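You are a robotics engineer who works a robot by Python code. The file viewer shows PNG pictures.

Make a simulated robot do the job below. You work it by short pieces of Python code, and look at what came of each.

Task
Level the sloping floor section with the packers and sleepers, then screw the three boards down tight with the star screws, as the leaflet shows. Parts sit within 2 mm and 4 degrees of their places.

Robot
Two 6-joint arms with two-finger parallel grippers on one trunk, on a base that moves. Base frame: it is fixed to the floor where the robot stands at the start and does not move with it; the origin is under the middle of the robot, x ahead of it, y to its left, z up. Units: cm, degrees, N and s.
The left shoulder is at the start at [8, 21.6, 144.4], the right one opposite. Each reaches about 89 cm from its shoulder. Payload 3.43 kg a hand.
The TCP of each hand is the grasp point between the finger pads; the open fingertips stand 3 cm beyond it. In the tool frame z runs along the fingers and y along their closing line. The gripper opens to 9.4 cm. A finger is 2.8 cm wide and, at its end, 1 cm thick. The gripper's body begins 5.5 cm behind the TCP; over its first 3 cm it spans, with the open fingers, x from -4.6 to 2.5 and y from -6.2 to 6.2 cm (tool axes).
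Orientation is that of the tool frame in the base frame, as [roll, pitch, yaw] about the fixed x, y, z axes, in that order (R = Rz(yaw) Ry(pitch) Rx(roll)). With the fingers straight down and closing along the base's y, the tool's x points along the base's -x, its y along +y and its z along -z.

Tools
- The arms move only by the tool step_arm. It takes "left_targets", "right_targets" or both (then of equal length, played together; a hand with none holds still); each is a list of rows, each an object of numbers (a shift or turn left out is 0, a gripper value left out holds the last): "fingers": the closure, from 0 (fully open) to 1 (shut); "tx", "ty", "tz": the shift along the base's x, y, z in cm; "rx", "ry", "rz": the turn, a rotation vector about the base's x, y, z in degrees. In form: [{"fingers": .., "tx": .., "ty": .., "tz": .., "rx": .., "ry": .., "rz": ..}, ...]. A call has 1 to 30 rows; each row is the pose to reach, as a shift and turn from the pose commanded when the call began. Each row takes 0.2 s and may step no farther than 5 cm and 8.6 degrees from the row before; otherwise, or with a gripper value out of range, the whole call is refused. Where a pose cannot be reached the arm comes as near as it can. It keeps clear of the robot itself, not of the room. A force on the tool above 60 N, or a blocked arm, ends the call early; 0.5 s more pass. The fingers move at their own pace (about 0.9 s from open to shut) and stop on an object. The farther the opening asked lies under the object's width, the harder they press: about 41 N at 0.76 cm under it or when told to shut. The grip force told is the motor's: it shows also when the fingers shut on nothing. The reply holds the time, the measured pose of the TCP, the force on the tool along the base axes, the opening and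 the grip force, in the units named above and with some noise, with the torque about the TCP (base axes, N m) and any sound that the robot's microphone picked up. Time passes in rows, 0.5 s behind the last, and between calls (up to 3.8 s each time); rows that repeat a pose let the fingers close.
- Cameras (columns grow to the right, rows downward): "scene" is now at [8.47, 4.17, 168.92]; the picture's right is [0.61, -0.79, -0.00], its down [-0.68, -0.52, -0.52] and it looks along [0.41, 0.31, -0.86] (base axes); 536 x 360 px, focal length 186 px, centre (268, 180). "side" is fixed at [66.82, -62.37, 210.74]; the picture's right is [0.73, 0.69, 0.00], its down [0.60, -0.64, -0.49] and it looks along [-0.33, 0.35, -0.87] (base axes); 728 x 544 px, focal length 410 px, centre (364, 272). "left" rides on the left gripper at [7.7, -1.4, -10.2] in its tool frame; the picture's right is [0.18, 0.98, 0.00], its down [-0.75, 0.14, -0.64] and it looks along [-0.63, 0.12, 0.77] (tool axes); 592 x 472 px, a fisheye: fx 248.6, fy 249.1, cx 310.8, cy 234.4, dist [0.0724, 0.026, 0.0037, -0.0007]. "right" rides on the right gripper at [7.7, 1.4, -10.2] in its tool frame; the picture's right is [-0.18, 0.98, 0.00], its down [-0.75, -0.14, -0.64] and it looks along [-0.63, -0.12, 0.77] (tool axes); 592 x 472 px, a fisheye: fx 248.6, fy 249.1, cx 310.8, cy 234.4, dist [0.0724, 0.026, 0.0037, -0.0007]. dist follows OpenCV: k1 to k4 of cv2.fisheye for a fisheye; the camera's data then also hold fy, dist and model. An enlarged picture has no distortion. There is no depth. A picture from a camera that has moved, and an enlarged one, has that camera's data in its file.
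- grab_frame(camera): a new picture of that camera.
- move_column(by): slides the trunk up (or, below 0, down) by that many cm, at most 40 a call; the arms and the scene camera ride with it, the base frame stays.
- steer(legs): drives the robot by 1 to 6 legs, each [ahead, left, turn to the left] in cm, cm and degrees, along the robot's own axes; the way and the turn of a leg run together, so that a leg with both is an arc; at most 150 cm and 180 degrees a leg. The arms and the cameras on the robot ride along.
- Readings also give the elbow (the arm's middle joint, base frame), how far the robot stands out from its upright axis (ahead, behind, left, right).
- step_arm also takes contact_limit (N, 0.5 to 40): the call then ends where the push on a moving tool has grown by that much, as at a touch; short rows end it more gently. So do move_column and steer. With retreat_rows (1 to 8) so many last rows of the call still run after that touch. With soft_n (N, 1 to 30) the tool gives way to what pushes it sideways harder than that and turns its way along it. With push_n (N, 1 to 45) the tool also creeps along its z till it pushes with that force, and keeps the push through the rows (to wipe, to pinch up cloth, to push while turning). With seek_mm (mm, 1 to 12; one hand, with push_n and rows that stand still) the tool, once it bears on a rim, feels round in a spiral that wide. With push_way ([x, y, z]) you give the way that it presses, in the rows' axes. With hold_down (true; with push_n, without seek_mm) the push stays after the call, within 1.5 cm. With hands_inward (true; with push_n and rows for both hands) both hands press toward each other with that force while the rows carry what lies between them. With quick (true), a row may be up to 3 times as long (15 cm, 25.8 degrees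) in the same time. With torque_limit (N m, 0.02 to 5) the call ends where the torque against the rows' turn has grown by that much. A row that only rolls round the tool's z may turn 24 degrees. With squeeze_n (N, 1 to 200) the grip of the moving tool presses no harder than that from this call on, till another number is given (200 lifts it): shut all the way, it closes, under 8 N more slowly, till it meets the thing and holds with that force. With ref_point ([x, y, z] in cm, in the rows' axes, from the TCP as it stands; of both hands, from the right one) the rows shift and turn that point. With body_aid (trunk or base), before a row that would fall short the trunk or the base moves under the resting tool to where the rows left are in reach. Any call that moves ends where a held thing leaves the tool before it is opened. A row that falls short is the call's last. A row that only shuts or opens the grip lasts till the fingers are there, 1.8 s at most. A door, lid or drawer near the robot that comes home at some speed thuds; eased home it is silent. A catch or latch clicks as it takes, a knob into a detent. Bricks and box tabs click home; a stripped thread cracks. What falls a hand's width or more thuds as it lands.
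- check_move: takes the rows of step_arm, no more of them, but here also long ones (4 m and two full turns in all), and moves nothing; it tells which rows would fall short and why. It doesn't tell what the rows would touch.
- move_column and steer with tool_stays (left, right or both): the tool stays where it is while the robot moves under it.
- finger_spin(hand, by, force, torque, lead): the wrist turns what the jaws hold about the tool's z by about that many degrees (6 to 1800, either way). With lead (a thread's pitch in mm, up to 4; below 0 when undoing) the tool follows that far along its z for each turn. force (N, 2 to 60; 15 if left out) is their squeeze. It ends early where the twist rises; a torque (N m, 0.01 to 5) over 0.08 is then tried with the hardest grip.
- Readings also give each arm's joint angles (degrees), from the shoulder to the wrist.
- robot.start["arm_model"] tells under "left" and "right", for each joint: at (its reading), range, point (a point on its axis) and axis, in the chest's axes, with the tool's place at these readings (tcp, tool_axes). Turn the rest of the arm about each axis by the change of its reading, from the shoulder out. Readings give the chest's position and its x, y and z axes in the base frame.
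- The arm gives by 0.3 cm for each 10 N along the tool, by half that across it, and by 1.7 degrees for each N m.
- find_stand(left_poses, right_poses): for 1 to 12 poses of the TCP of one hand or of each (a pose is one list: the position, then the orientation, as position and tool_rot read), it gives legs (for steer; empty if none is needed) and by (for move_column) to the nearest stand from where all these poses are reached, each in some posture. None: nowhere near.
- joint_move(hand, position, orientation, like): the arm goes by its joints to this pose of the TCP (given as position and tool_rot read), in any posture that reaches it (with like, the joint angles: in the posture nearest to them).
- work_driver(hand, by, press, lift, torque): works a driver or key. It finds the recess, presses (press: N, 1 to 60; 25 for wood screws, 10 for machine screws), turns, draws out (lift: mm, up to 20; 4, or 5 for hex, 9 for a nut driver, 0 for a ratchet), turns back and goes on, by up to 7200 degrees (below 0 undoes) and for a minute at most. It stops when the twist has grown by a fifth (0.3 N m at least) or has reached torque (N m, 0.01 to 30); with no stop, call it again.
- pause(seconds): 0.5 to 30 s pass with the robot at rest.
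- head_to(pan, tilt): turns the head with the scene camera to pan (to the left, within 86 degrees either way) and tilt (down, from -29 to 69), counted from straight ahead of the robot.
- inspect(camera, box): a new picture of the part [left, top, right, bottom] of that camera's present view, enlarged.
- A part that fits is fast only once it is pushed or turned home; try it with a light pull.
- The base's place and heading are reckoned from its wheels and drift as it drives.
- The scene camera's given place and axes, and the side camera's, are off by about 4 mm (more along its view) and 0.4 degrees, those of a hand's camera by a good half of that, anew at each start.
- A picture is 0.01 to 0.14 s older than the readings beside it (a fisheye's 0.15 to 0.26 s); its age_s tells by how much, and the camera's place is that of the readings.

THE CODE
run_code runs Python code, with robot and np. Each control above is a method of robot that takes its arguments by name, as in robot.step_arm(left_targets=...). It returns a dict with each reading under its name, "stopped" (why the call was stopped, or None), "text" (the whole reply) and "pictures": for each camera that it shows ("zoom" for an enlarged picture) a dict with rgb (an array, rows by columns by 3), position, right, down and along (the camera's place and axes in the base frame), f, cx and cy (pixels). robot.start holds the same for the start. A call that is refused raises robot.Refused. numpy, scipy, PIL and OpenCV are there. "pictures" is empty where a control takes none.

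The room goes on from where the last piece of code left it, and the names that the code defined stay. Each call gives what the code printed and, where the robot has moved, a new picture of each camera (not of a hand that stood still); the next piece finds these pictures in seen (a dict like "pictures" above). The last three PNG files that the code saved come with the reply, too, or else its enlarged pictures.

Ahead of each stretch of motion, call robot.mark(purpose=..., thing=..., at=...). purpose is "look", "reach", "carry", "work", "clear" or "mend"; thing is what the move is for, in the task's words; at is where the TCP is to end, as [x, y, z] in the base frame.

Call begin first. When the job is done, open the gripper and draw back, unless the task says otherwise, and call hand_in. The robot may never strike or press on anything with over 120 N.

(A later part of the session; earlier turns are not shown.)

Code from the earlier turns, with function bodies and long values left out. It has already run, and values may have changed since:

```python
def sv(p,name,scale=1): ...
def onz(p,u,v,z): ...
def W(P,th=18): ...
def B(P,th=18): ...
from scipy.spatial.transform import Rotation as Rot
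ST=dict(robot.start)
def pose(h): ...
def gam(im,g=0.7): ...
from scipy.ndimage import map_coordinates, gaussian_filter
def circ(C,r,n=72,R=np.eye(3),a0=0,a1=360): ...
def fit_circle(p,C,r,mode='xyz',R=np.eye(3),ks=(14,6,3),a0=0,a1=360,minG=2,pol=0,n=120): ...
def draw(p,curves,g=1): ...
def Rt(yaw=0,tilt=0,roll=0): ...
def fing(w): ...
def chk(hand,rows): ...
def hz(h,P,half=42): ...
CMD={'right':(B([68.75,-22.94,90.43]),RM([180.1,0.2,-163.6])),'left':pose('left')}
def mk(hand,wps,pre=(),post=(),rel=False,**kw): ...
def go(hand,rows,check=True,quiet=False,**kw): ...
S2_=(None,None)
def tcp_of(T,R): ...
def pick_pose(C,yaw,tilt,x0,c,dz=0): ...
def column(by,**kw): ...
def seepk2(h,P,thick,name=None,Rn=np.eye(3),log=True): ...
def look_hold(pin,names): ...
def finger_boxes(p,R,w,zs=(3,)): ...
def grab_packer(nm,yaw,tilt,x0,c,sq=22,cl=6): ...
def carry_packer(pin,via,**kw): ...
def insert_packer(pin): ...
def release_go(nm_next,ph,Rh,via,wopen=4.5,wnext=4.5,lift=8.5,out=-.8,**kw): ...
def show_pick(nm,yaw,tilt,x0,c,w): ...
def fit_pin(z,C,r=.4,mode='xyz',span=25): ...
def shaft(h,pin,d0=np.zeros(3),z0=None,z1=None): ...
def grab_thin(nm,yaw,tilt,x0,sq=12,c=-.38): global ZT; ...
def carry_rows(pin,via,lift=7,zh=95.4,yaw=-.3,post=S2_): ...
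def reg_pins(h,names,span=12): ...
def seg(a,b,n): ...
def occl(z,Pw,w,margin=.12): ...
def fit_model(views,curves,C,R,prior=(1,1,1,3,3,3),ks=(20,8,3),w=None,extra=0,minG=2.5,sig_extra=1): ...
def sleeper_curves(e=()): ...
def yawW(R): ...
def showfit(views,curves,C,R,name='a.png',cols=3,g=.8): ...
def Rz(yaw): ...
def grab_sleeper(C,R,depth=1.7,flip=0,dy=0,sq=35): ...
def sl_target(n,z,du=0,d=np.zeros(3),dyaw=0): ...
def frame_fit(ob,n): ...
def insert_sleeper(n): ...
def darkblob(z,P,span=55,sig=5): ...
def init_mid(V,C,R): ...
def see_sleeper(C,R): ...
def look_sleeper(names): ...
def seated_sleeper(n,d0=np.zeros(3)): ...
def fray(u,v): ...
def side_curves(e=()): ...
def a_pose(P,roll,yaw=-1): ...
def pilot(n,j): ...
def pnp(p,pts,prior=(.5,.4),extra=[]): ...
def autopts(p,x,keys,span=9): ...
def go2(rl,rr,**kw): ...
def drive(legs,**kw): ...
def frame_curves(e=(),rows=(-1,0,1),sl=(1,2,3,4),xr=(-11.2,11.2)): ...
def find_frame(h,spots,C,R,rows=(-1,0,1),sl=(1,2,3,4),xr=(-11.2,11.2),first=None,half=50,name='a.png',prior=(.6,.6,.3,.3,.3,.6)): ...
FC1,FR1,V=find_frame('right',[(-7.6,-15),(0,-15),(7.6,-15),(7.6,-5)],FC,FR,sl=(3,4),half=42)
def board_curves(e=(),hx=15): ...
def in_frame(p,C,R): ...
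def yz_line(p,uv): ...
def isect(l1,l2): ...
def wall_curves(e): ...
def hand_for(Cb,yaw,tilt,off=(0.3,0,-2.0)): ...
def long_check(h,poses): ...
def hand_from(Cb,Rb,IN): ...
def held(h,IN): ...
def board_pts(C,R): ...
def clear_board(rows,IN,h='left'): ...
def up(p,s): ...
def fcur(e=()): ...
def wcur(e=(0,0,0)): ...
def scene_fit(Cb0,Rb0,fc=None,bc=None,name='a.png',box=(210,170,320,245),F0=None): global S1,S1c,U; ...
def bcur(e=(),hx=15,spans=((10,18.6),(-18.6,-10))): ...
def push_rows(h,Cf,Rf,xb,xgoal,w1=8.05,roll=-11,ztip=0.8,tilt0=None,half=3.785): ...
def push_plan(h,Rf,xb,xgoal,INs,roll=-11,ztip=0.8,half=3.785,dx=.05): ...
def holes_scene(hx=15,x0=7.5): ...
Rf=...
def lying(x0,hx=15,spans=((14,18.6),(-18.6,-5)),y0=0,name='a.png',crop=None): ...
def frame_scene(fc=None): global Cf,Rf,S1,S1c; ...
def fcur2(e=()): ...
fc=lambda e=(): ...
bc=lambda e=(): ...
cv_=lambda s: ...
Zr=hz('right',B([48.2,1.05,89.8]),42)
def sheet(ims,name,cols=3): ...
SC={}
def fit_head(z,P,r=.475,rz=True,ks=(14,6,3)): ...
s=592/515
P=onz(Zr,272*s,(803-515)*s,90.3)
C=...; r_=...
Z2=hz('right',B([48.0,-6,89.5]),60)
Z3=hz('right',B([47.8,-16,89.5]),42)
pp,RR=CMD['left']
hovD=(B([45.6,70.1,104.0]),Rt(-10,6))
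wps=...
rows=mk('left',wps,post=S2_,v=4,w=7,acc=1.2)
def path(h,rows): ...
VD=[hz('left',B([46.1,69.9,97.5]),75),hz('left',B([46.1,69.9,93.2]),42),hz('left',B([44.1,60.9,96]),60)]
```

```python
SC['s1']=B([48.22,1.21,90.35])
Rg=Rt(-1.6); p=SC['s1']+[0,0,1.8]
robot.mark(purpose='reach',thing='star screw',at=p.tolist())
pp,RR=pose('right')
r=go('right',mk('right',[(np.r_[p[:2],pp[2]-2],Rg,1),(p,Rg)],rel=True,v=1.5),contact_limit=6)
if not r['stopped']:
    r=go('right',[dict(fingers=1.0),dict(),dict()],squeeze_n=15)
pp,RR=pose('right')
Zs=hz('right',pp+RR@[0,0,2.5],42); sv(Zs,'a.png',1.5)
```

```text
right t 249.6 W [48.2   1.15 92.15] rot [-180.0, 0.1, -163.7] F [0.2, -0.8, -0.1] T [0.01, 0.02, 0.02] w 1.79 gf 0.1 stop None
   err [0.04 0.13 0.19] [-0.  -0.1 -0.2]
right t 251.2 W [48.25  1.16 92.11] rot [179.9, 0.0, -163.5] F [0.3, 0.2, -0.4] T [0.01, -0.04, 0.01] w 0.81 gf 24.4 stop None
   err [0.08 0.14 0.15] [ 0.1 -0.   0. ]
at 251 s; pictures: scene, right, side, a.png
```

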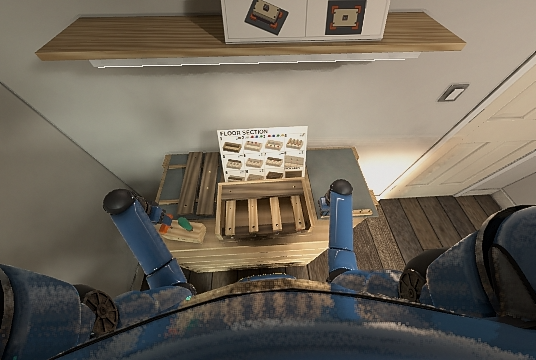

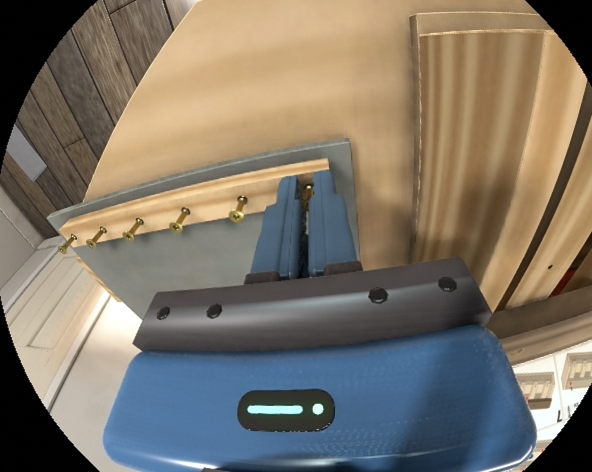

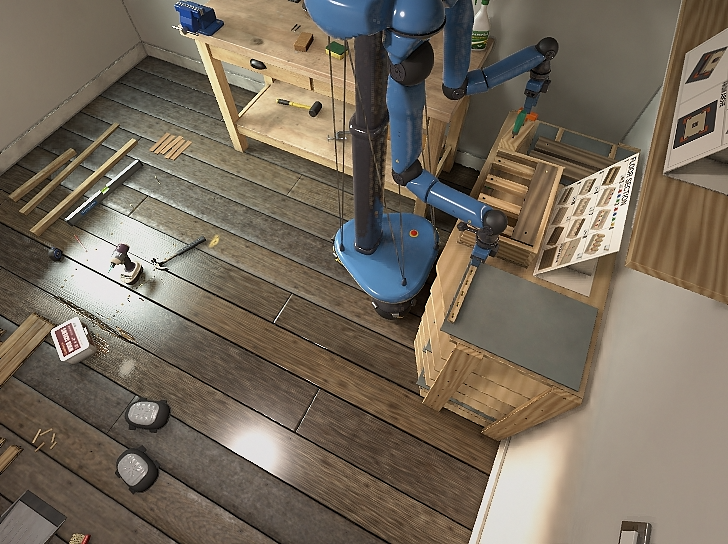

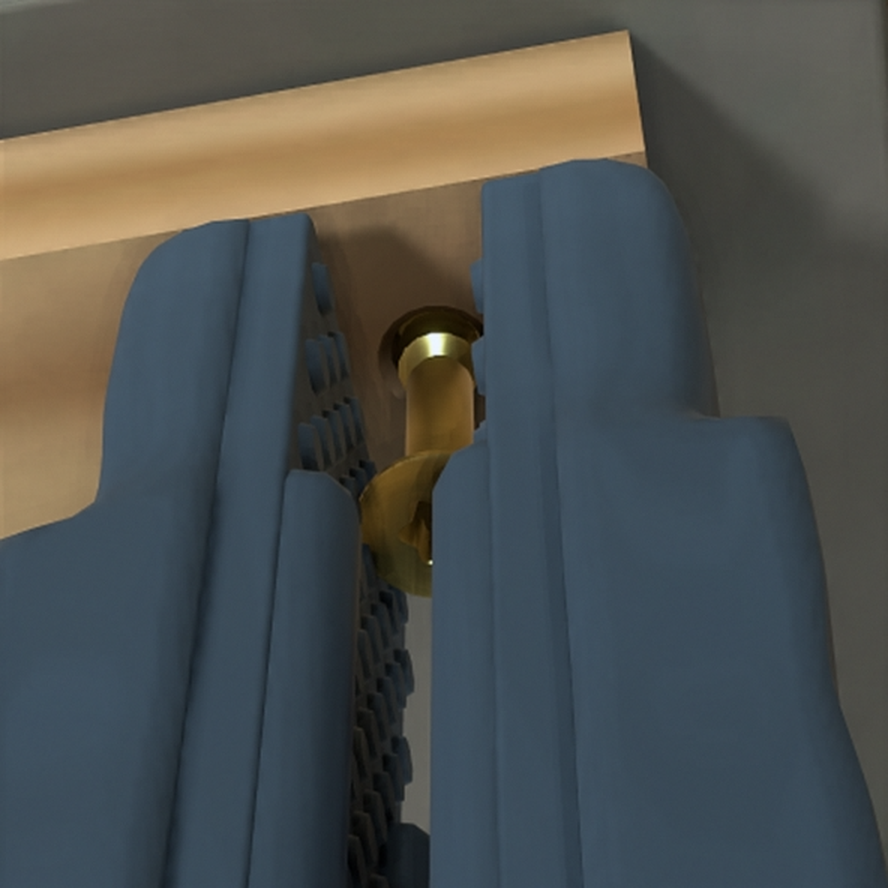

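```python
CMD['right']=pose('right')
HL=FC1+FR1@[7.72,15,1.8]; print(W(HL))
robot.mark(purpose='carry',thing='star screw',at=(HL+[0,0,3.6]).tolist())
column(2.2)
pp,RR=CMD['right']
wps=[(pp+[0,0,8.5],Rg,4),(B([52,12,103.8]),Rg,6),(HL+[0,0,6.3],Rg,0)]
rows=mk('right',wps,post=S2_,v=4,acc=1.2)
for p,R in path('right',rows): print(W(p))
r=go('right',rows)
pp,RR=pose('right')
Zs=hz('right',pp+RR@[0,0,4.5],42); sv(Zs,'a.png',1.5)
```

```text
[59.74 44.42 96.55]
left [ 45.58  70.03 106.14] err [-0.02 -0.07 -0.06] [-0.9, -0.2, 0.1]
right [48.31  1.19 94.21] err [ 0.06  0.03 -0.1 ] [-0.5, 0.1, 0.1]
chest [-3.57, 32.12, 150.59]
[48.25  1.16 95.12]
[48.25  1.16 97.09]
[ 48.3    1.3  100.21]
[ 49.12   3.66 102.9 ]
[ 50.37   7.28 103.37]
[ 51.54  10.96 103.59]
[ 52.59  14.67 103.67]
[ 53.53  18.42 103.61]
[ 54.43  22.18 103.5 ]
[ 55.33  25.94 103.39]
[ 56.23  29.69 103.28]
[ 57.12  33.45 103.17]
[ 58.02  37.21 103.06]
[ 58.78  40.37 102.97]
[ 59.31  42.62 102.9 ]
[ 59.64  43.97 102.86]
[ 59.74  44.42 102.85]
[ 59.74  44.42 102.85]
[ 59.74  44.42 102.85]
right t 256.2 W [ 59.61  44.34 102.97] rot [-179.9, 0.0, -163.6] F [-0.2, 0.1, 0.2] T [-0.02, 0.06, 0.0] w 0.81 gf 25.0 stop None
   err [-0.14 -0.08  0.12] [-0.1  0.   0. ]
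at 256 s; pictures: scene, right, left, side, a.png
```

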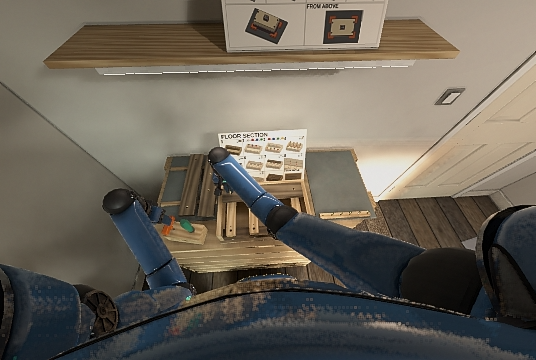

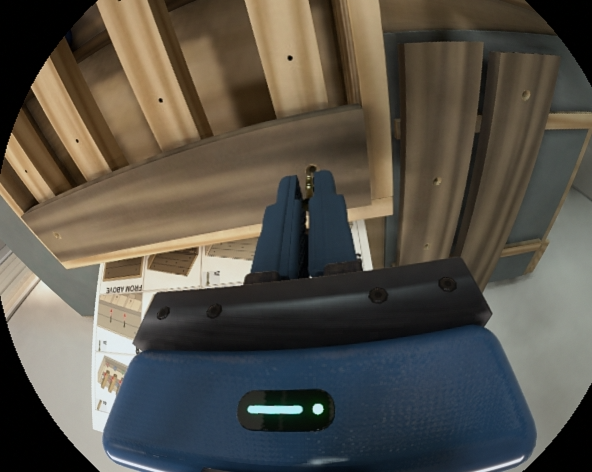

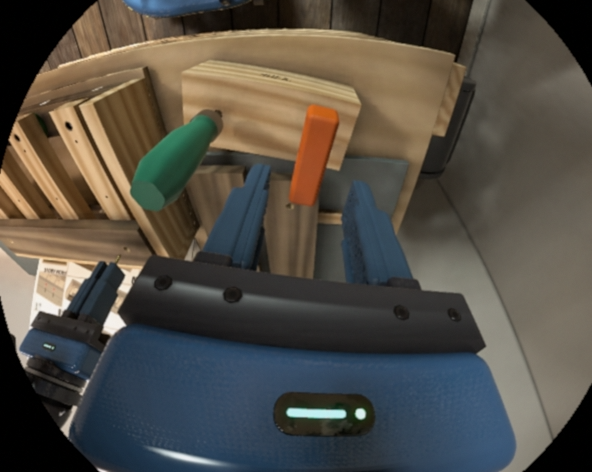

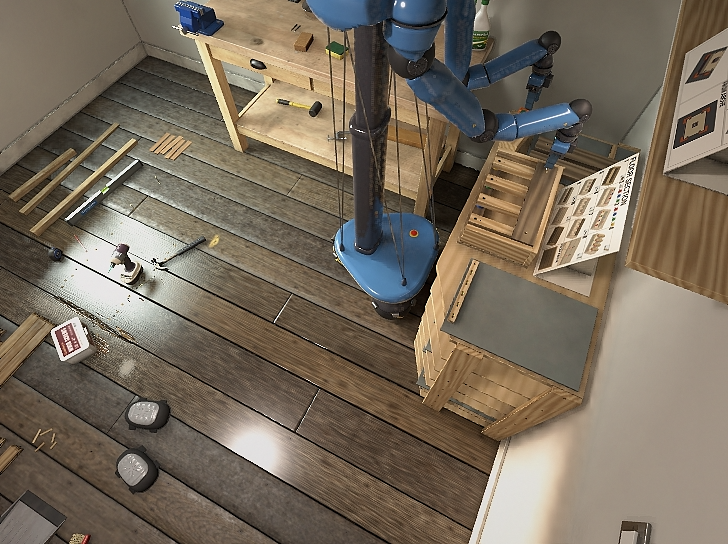

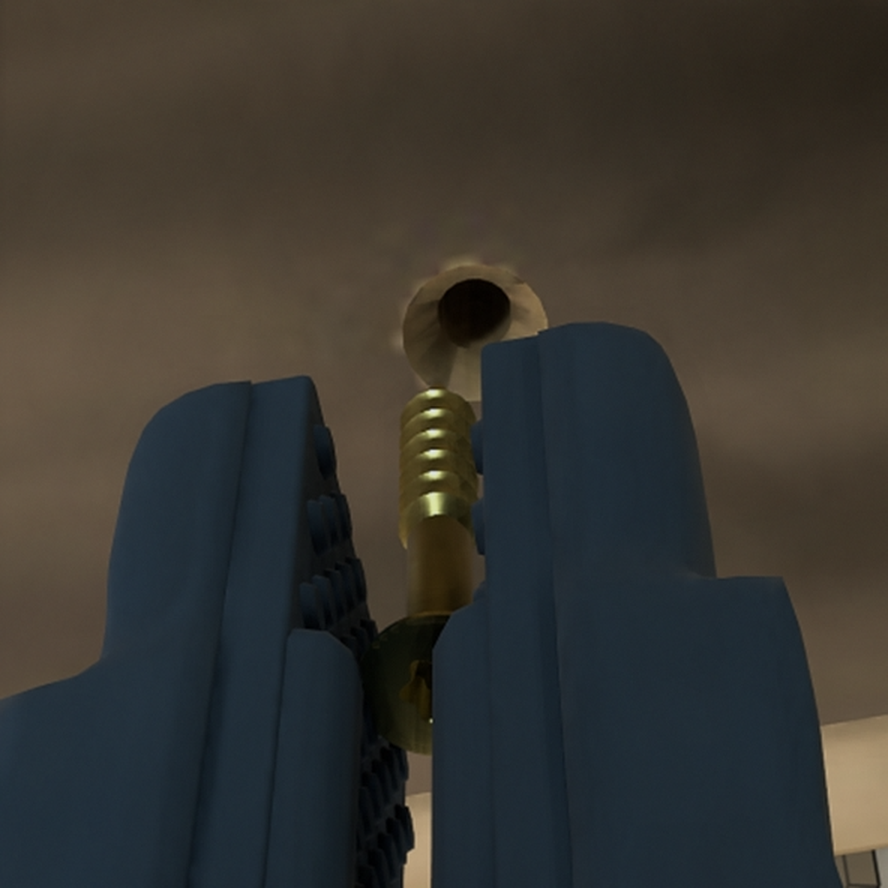

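```python
CR,RR_,V=find_frame('right',[(0,15),(0,5),(-7.6,15),(0,-5)],FC1+[0,0,0],FR1,rows=(-1,0),sl=(1,2,3),xr=(-11.2,2),name='b.png')
print('board top z',(CR+RR_@[7.6,15,1.8])[2])
P=onz(Zs,475/1.5,333/1.5,(CR+RR_@[7.6,15,1.8])[2])
C,r_,q=fit_circle(Zs,P,.54,mode='xyr',ks=(8,4,3),minG=1.5); print(W(C),r_,q,RR_.T@(C-CR)); HLm=C
pp,RR=pose('right')
Zl=hz('left',pp+RR@[0,0,4.5],30)
ax=seg(pp+RR@[0,0,1.8],pp+RR@[0,0,5.3],8)
sheet([draw(Zs,[circ(C,r_,30),ax],.7),draw(Zl,[ax],.8)],'a.png')
```

```text
frame [51.88 29.65 94.95] yaw -0.35 up [0.07 0.18] (0.09, 920, 921)
board top z 96.69151375541401
[59.67 44.56 96.69] 0.5109363575184849 (0.18, 70) [ 7.7  14.95  1.8 ]
at 256 s; pictures: b.png, a.png
```

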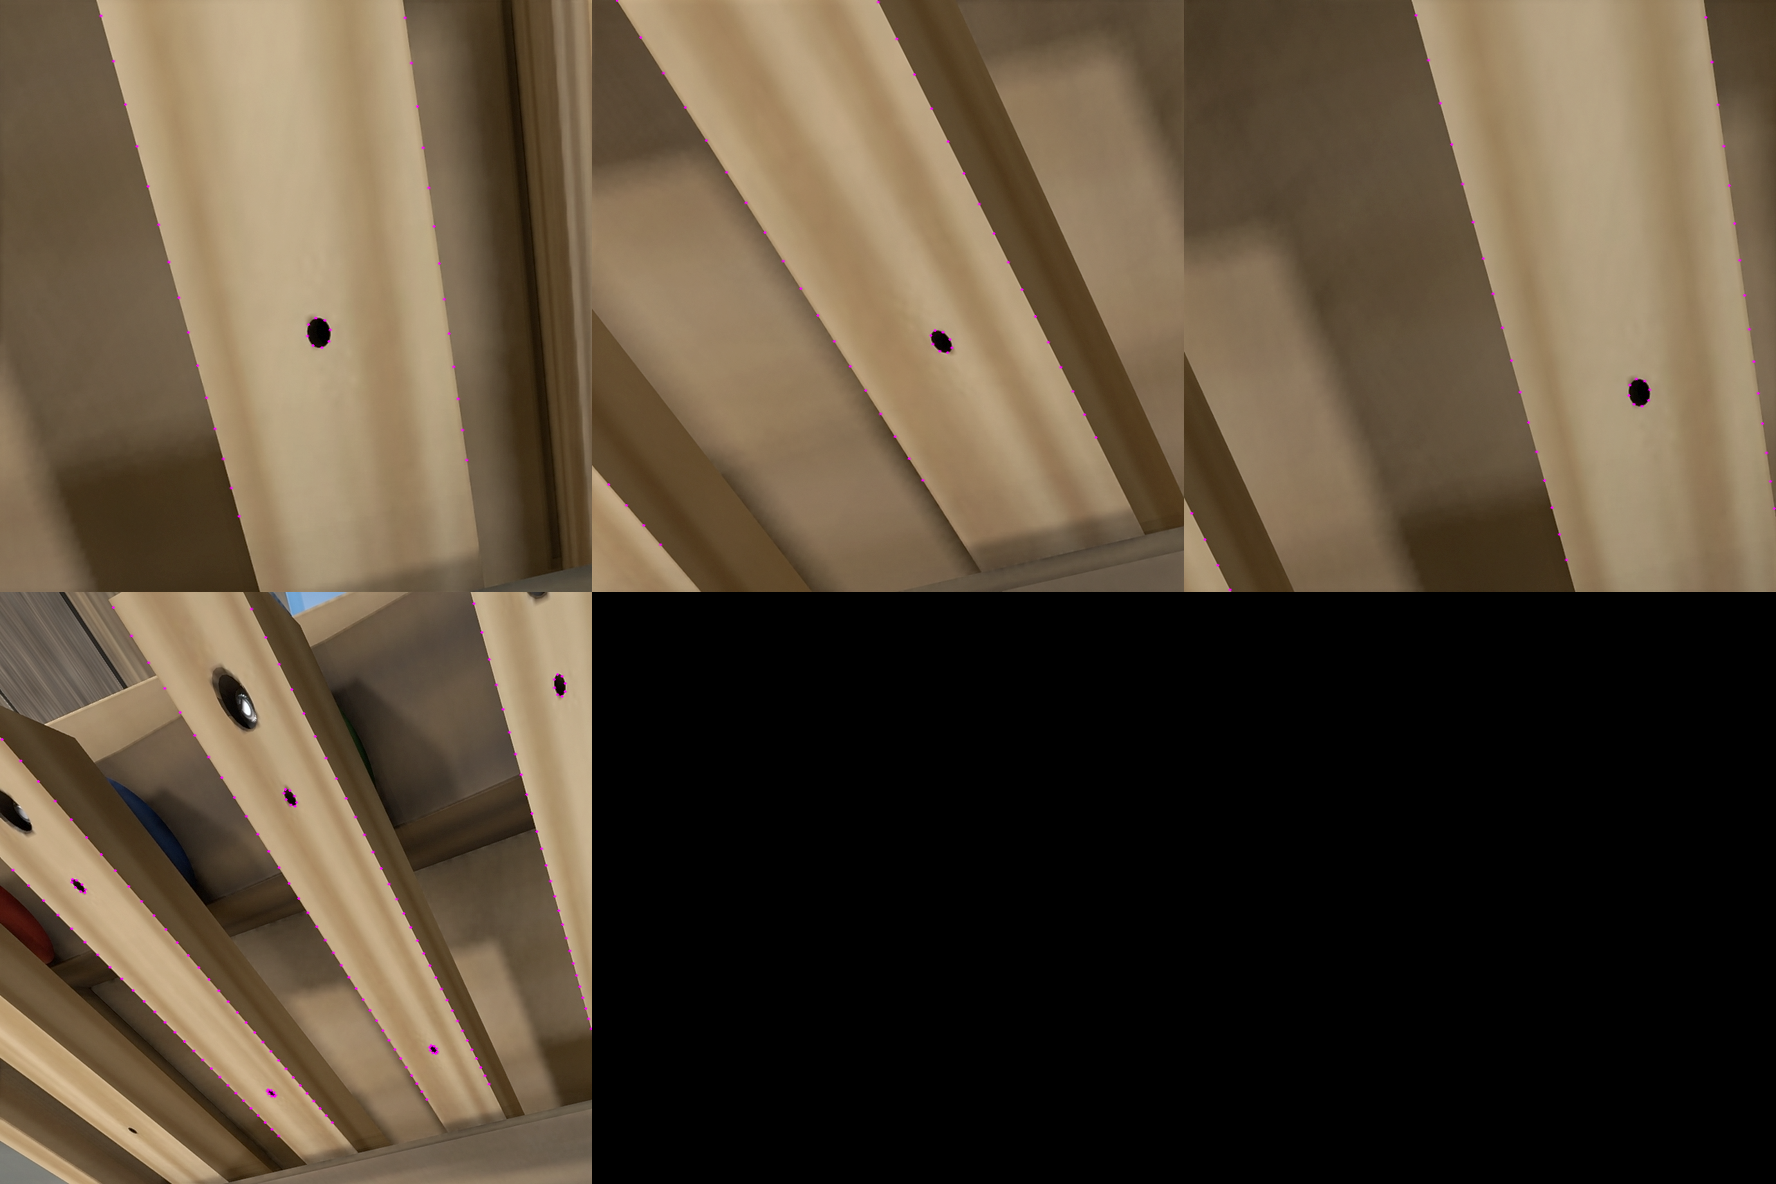

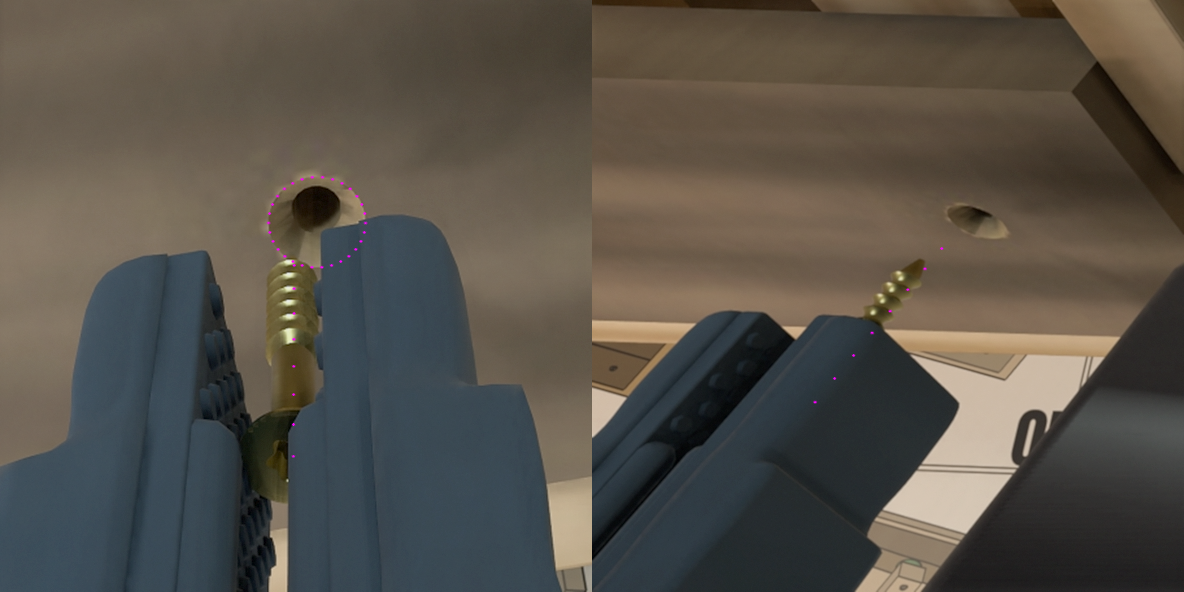

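```python
def screw_in(H,h='right',off=(0,0),depth=3.35):
    pp,RR=pose(h)
    xy=H[:2]-(RR@[off[0],off[1],5.2])[:2]
    wps=[(np.r_[xy,H[2]+5.2+.25],RR,.3),(np.r_[xy,H[2]+2.85+.12],RR,0)]
    r=go(h,mk(h,wps,rel=True,v=.5,acc=.6,post=(None,)),contact_limit=4)
    pp,RR=pose(h); print('fingertips over board',pp[2]-2.85-H[2],'tip depth',H[2]-(pp[2]-5.2),'xy off',W(pp-H)[:2])
    CMD[h]=(pp,RR)
    return r
r=screw_in(HLm,off=(0,-.02))
pp,RR=pose('right')
Zs=hz('right',pp+RR@[0,0,3],42); Zl=hz('left',pp+RR@[0,0,3],30); sheet([gam(Zs['rgb'],.7),gam(Zl['rgb'],.8)],'a.png')
```

```text
right t 258.2 W [59.8  44.59 99.68] rot [179.9, 0.1, -163.5] F [-1.1, -0.2, 0.9] T [-0.05, 0.0, 0.01] w 0.81 gf 25.0 stop None
   err [-0.01 -0.08  0.14] [ 0.1 -0.1  0.1]
fingertips over board 0.13848624458600511 tip depth 2.2115137554140034 xy off [0.13 0.03]
at 258 s; pictures: scene, right, side, a.png
```

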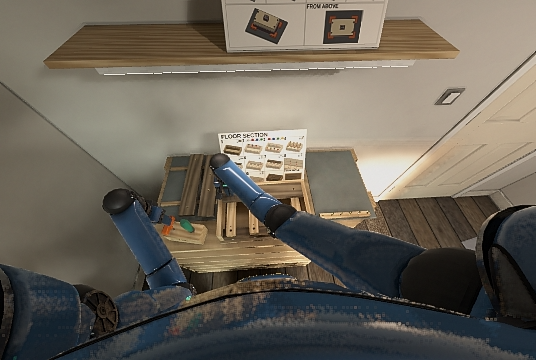

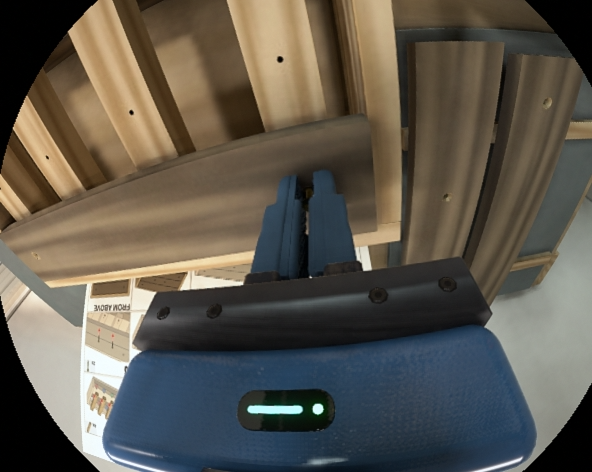

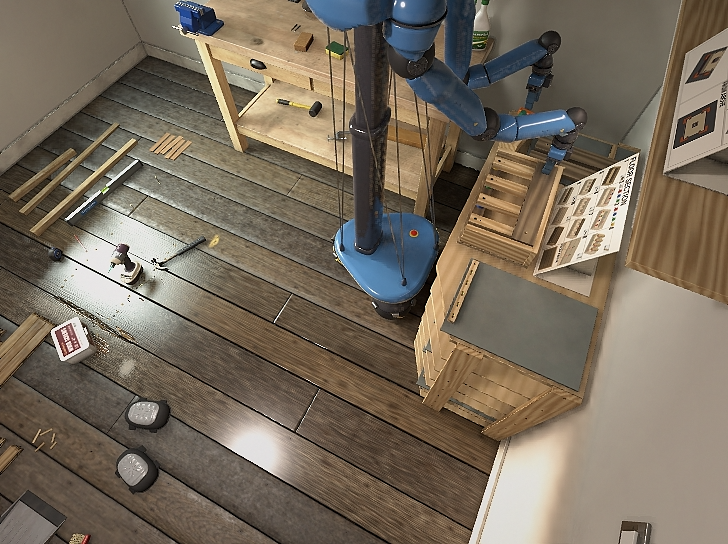

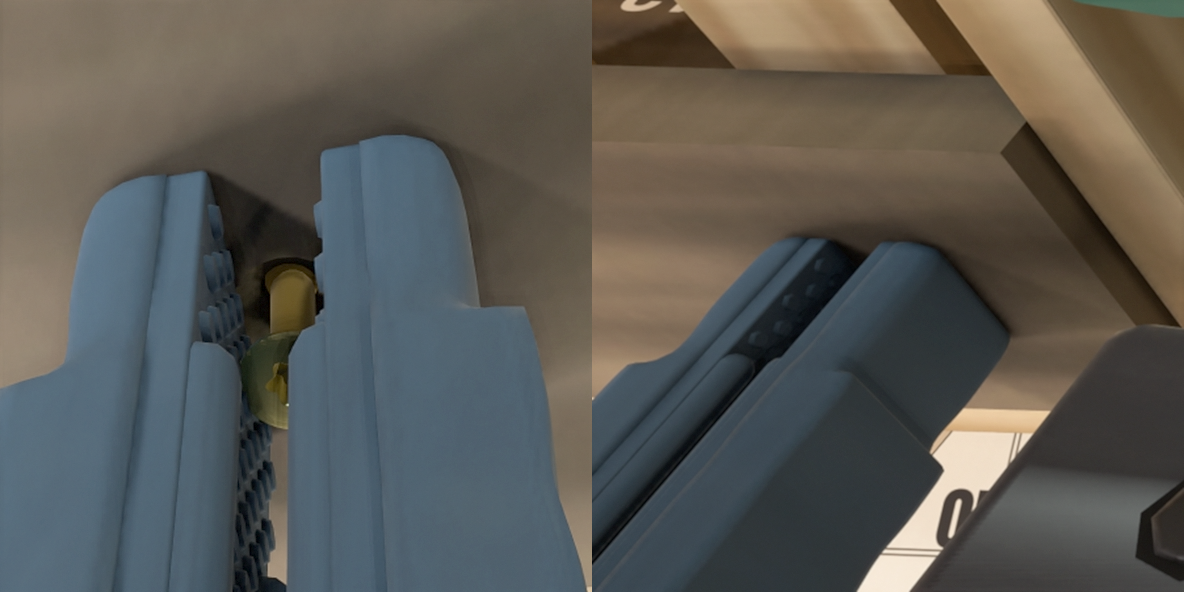

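```python
def leave_to_screw(S,h='right'):
    pp,RR=pose(h); CMD[h]=(pp,RR)
    robot.mark(purpose='clear',thing='star screw',at=(pp+[0,0,3]).tolist())
    go(h,[dict(fingers=fing(1.8))],quiet=True)
    robot.mark(purpose='reach',thing='star screw',at=(S+[0,0,1.8]).tolist())
    w=W(S)
    wps=[(pp+[0,0,3.3],Rg,1.5),(B([w[0]+1,min(w[1]+5,2.5),102.3]),Rg,5),(S+[0,0,5.2],Rg,0)]
    rows=mk(h,wps,post=S2_,v=4.2,acc=1.3)
    return go(h,rows)
SC['s2']=B([48.1,-3.25,90.35])
r=leave_to_screw(SC['s2'])
def see_screw(S,h='right',name='a.png',extra_ims=()):
    z=hz(h,S+[0,0,-.6],42)
    im=z['rgb'].astype(float); yel=gaussian_filter((im[...,1]-im[...,2])/(im[...,0]+30)-.0*im[...,0],2)
    C,r_,q=fit_head(z,S,ks=(25,12,5,3)); print('head',W(C),round(r_,3),q)
    sheet([draw(z,[circ(C,r_,30),circ(np.r_[C[:2],C[2]-1.85],.35,16)])]+list(extra_ims),name)
    return C
Zl=hz('left',HLm+[0,0,.7],30)
C=see_screw(SC['s2'],extra_ims=[gam(Zl['rgb'],.8)])
```

```text
right t 262.9 W [48.04 -3.31 95.29] rot [180.0, 0.0, -163.6] F [-0.4, 0.7, -0.6] T [-0.04, 0.03, 0.0] w 1.81 gf 0.0 stop None
   err [-0.06 -0.06 -0.26] [ 0. -0.  0.]
head [47.91 -3.29 90.35] 0.475 (0.13, 50, 53)
at 263 s; pictures: scene, right, side, a.png
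```

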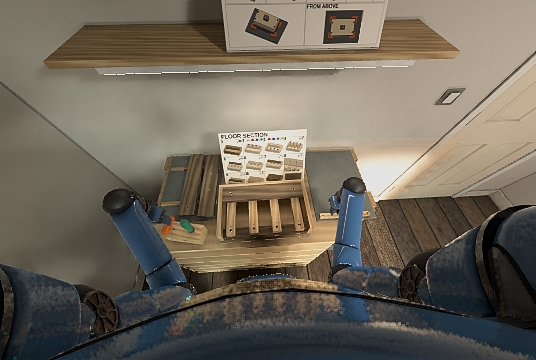

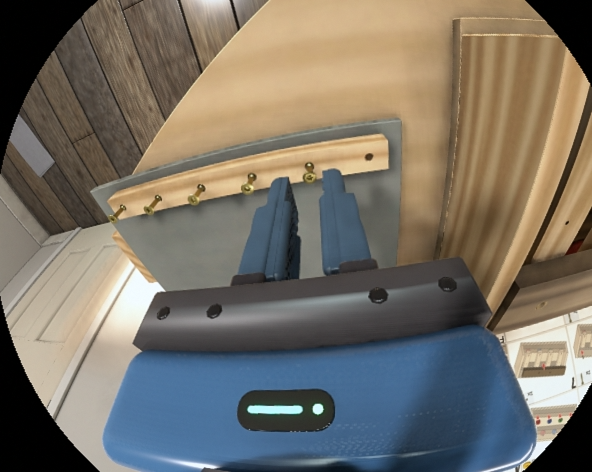

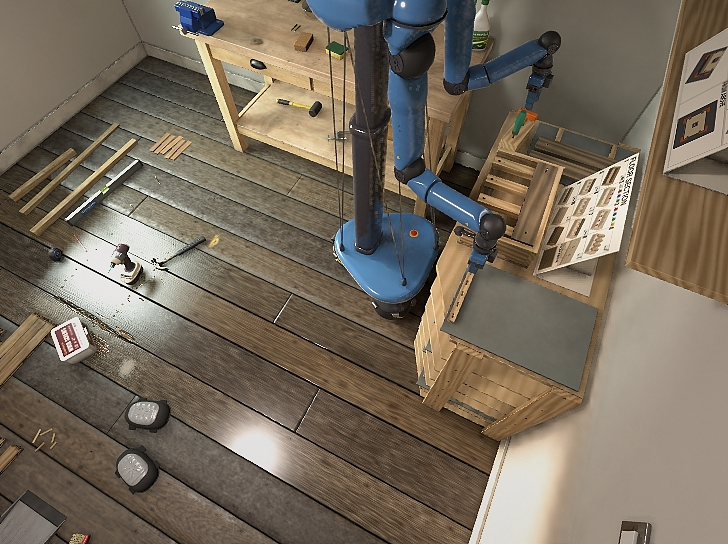

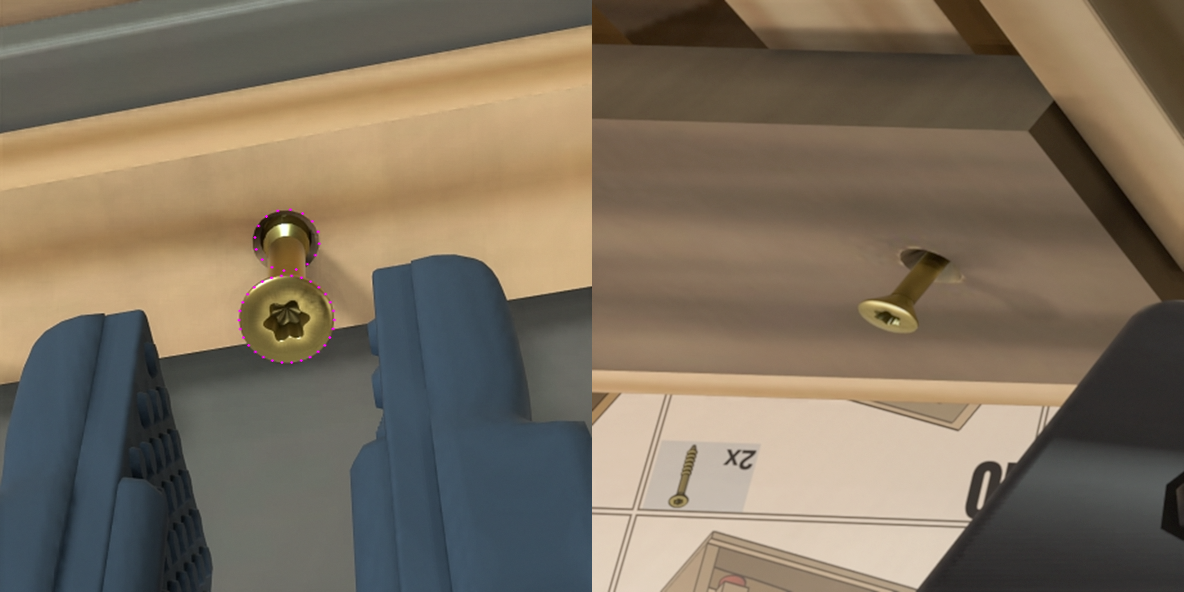

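```python
def pick_screw(S,h='right'):
    pp,RR=pose(h); p=S+[0,0,1.8]
    r=go(h,mk(h,[(np.r_[p[:2],pp[2]-1.5],Rg,.7),(p,Rg)],rel=True,v=1.5),contact_limit=6)
    if r['stopped']: raise RuntimeError('stopped')
    r=go(h,[dict(fingers=1.0),dict()],squeeze_n=15)
    if not .7<ST[h+'_grip_width']<.95: raise RuntimeError('grip')
    CMD[h]=pose(h)
def carry_screw(H,h='right'):
    robot.mark(purpose='carry',thing='star screw',at=(H+[0,0,3.0]).tolist())
    pp,RR=CMD[h]; w=W(pp); wh=W(H)
    wps=[(pp+[0,0,4],Rg,1.5),(B([w[0]+(wh[0]-w[0])*.2,min(w[1]+8,4),103.6]),Rg,4),(H+[0,0,6.2],Rg,0)]
    rows=mk(h,wps,post=S2_,v=4,acc=1.2)
    m=min((W(p)[2]-5.2-96.8) for p,R in path(h,rows) if W(p)[1]>6.5); print('tip clearance',round(m,2))
    assert m>.5
    return go(h,rows)
SC['s2']=C
pick_screw(C)
HR=FC1+FR1@[7.68,-15.05,1.8]
r=carry_screw(HR)
CR,RR_,V=find_frame('right',[(0,-15),(0,-5),(-7.6,-15),(0,5)],FC1,FR1,rows=(-1,0),sl=(2,3,4),xr=(-11.2,2),name='b.png')
def see_hole(H,h='right'):
    pp,RR=pose(h); z=hz(h,pp+RR@[0,0,4.5],42)
    C,r_,q=fit_circle(z,H,.515,mode='xy',ks=(14,8,4,3),minG=1.5); print('hole',W(C),q,'from tcp',W(C-pp))
    zl=hz('left',pp+RR@[0,0,4.5],30)
    ax=seg(pp+RR@[0,0,1.8],pp+RR@[0,0,5.3],8)
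    sheet([draw(z,[circ(C,.515,30),ax],.7),draw(zl,[ax],.8)],'a.png'); return C
HRm=see_hole(CR+RR_@[7.68,-15.05,1.8]); print(RR_.T@(HRm-CR))
```

```text
right t 264.7 W [47.89 -3.33 92.35] rot [180.0, 0.0, -163.6] F [0.4, -0.4, -0.5] T [-0.03, 0.02, 0.0] w 1.81 gf 0.0 stop None
   err [-0.08 -0.1  -0.06] [ 0. -0.  0.]
right t 266.0 W [47.98 -3.34 92.36] rot [180.0, 0.0, -163.6] F [0.3, 0.2, 1.7] T [0.0, 0.01, 0.02] w 0.8 gf 24.8 stop None
   err [ 0.   -0.11 -0.05] [ 0. -0.  0.]
tip clearance 0.78
right t 268.7 W [ 59.6   14.49 102.63] rot [179.9, 0.1, -163.6] F [0.8, 0.3, 0.0] T [0.0, 0.0, 0.01] w 0.8 gf 25.4 stop None
   err [ 0.07  0.12 -0.15] [ 0.1 -0.1  0. ]
frame [52.05 29.73 94.95] yaw -0.34 up [-0.02 -0.07] (0.11, 488, 488)
hole [59.64 14.68 96.74] (0.48, 59) from tcp [ 0.05  0.18 -5.89]
[  7.68 -15.01   1.8 ]
at 269 s; pictures: scene, right, side, b.png, a.png
```

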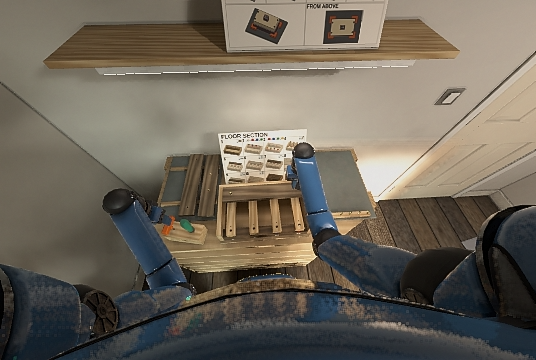

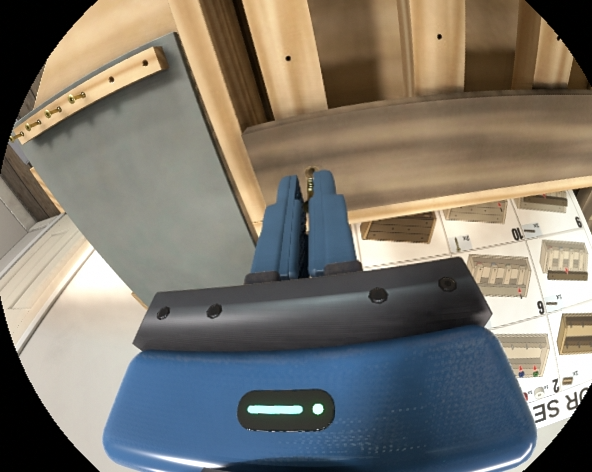

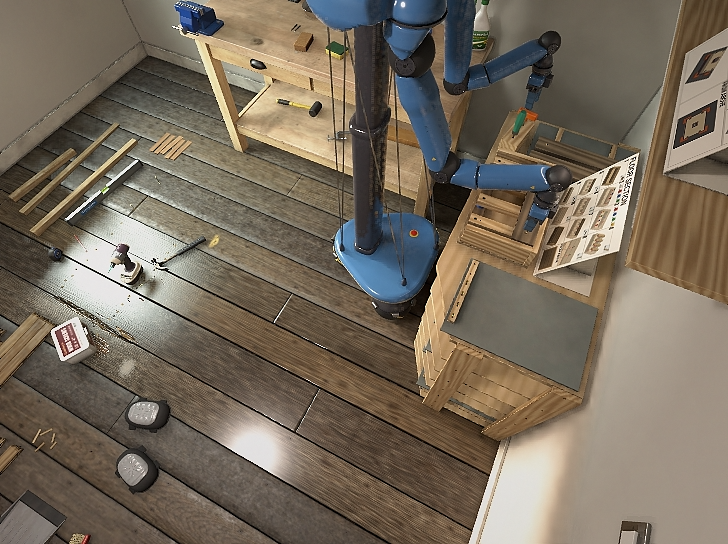

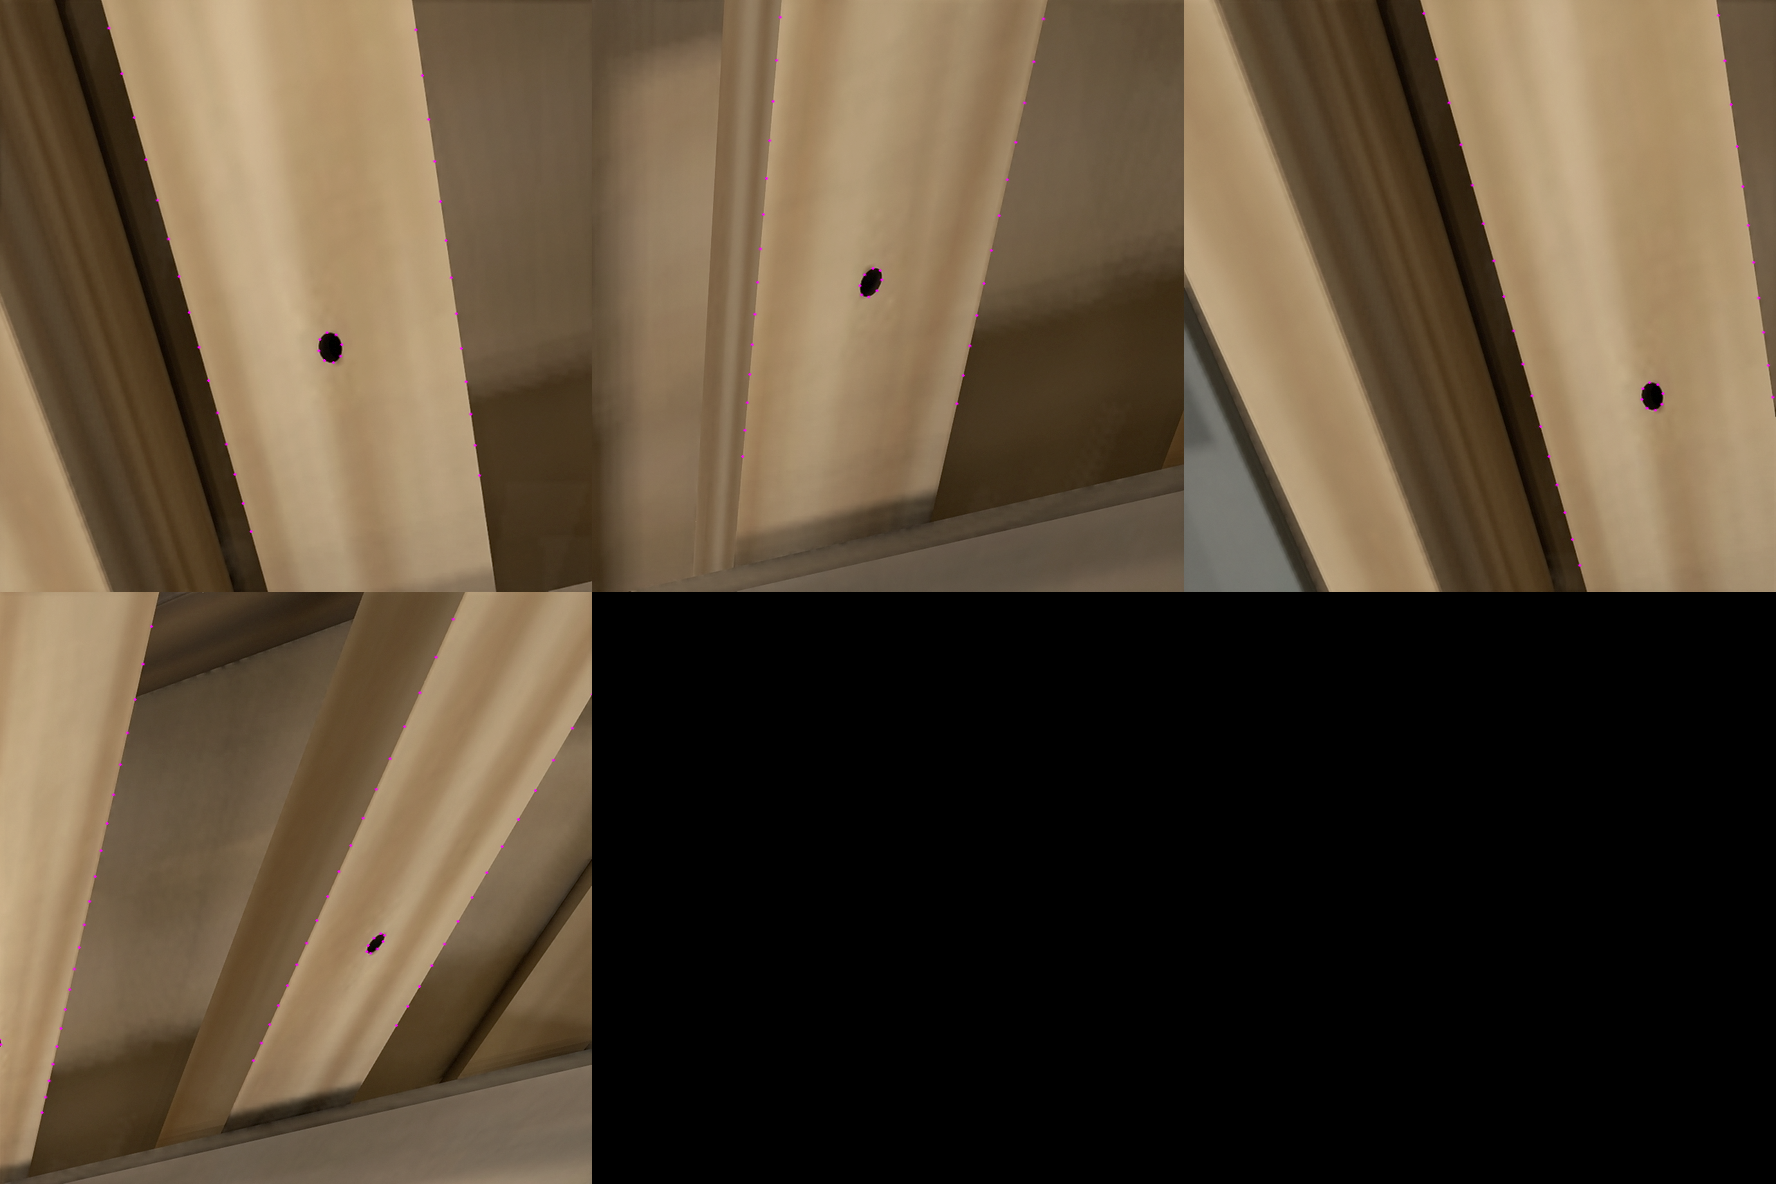

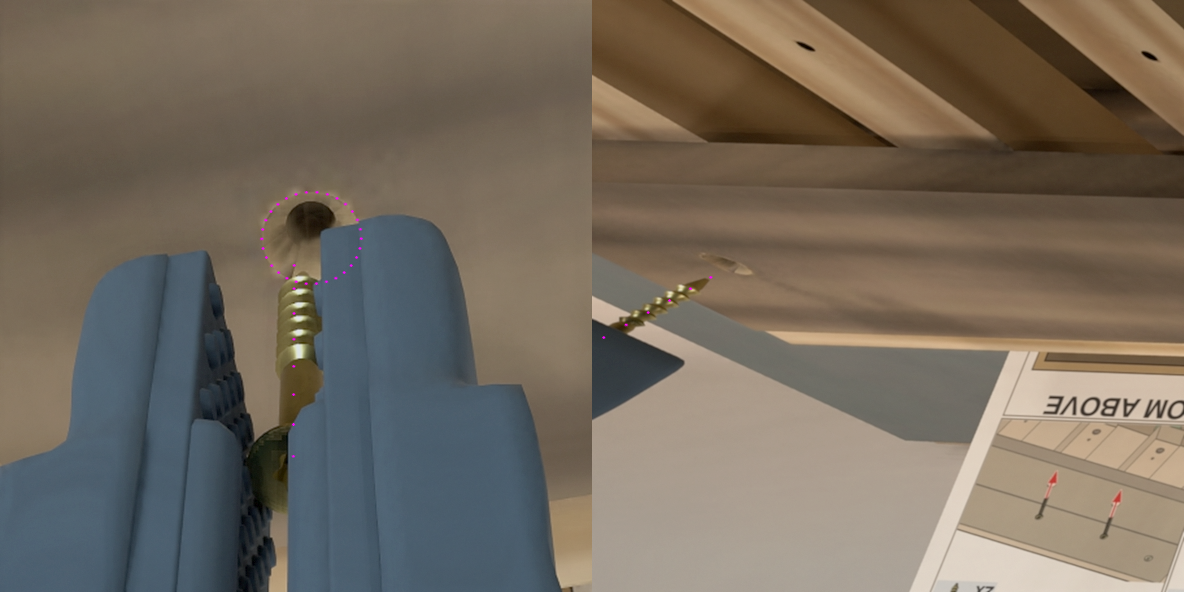

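```python
r=screw_in(HRm,off=(0,.06))
pp,RR=pose('right'); d=HRm[2]-(pp[2]-5.05)
assert d>1.5
SC['s3']=B([47.8,-7.73,90.35])
r=leave_to_screw(SC['s3'])
Zl=hz('left',HRm+[0,0,.7],25); Zl2=hz('left',HLm+[0,0,.7],25)
C=see_screw(SC['s3'],extra_ims=[gam(Zl['rgb'],.8),gam(Zl2['rgb'],.8)]); SC['s3']=C
```

```text
right t 270.6 W [59.38 14.55 99.9 ] rot [179.9, 0.0, -163.5] F [-0.2, -0.1, 3.4] T [-0.02, 0.04, -0.02] w 0.8 gf 24.9 stop None
   err [-0.18  0.06  0.04] [ 0.1 -0.   0.1]
fingertips over board 0.3115810169141042 tip depth 2.0384189830859043 xy off [-0.26 -0.13]
right t 274.1 W [47.99 -7.66 95.51] rot [179.9, 0.0, -163.5] F [0.6, -0.3, -0.4] T [-0.04, 0.01, 0.02] w 1.78 gf 0.1 stop None
   err [ 0.19  0.07 -0.04] [ 0.1 -0.   0.1]
head [47.92 -7.7  90.35] 0.343 (0.85, 23, 41)
at 274 s; pictures: scene, right, side, a.png
```

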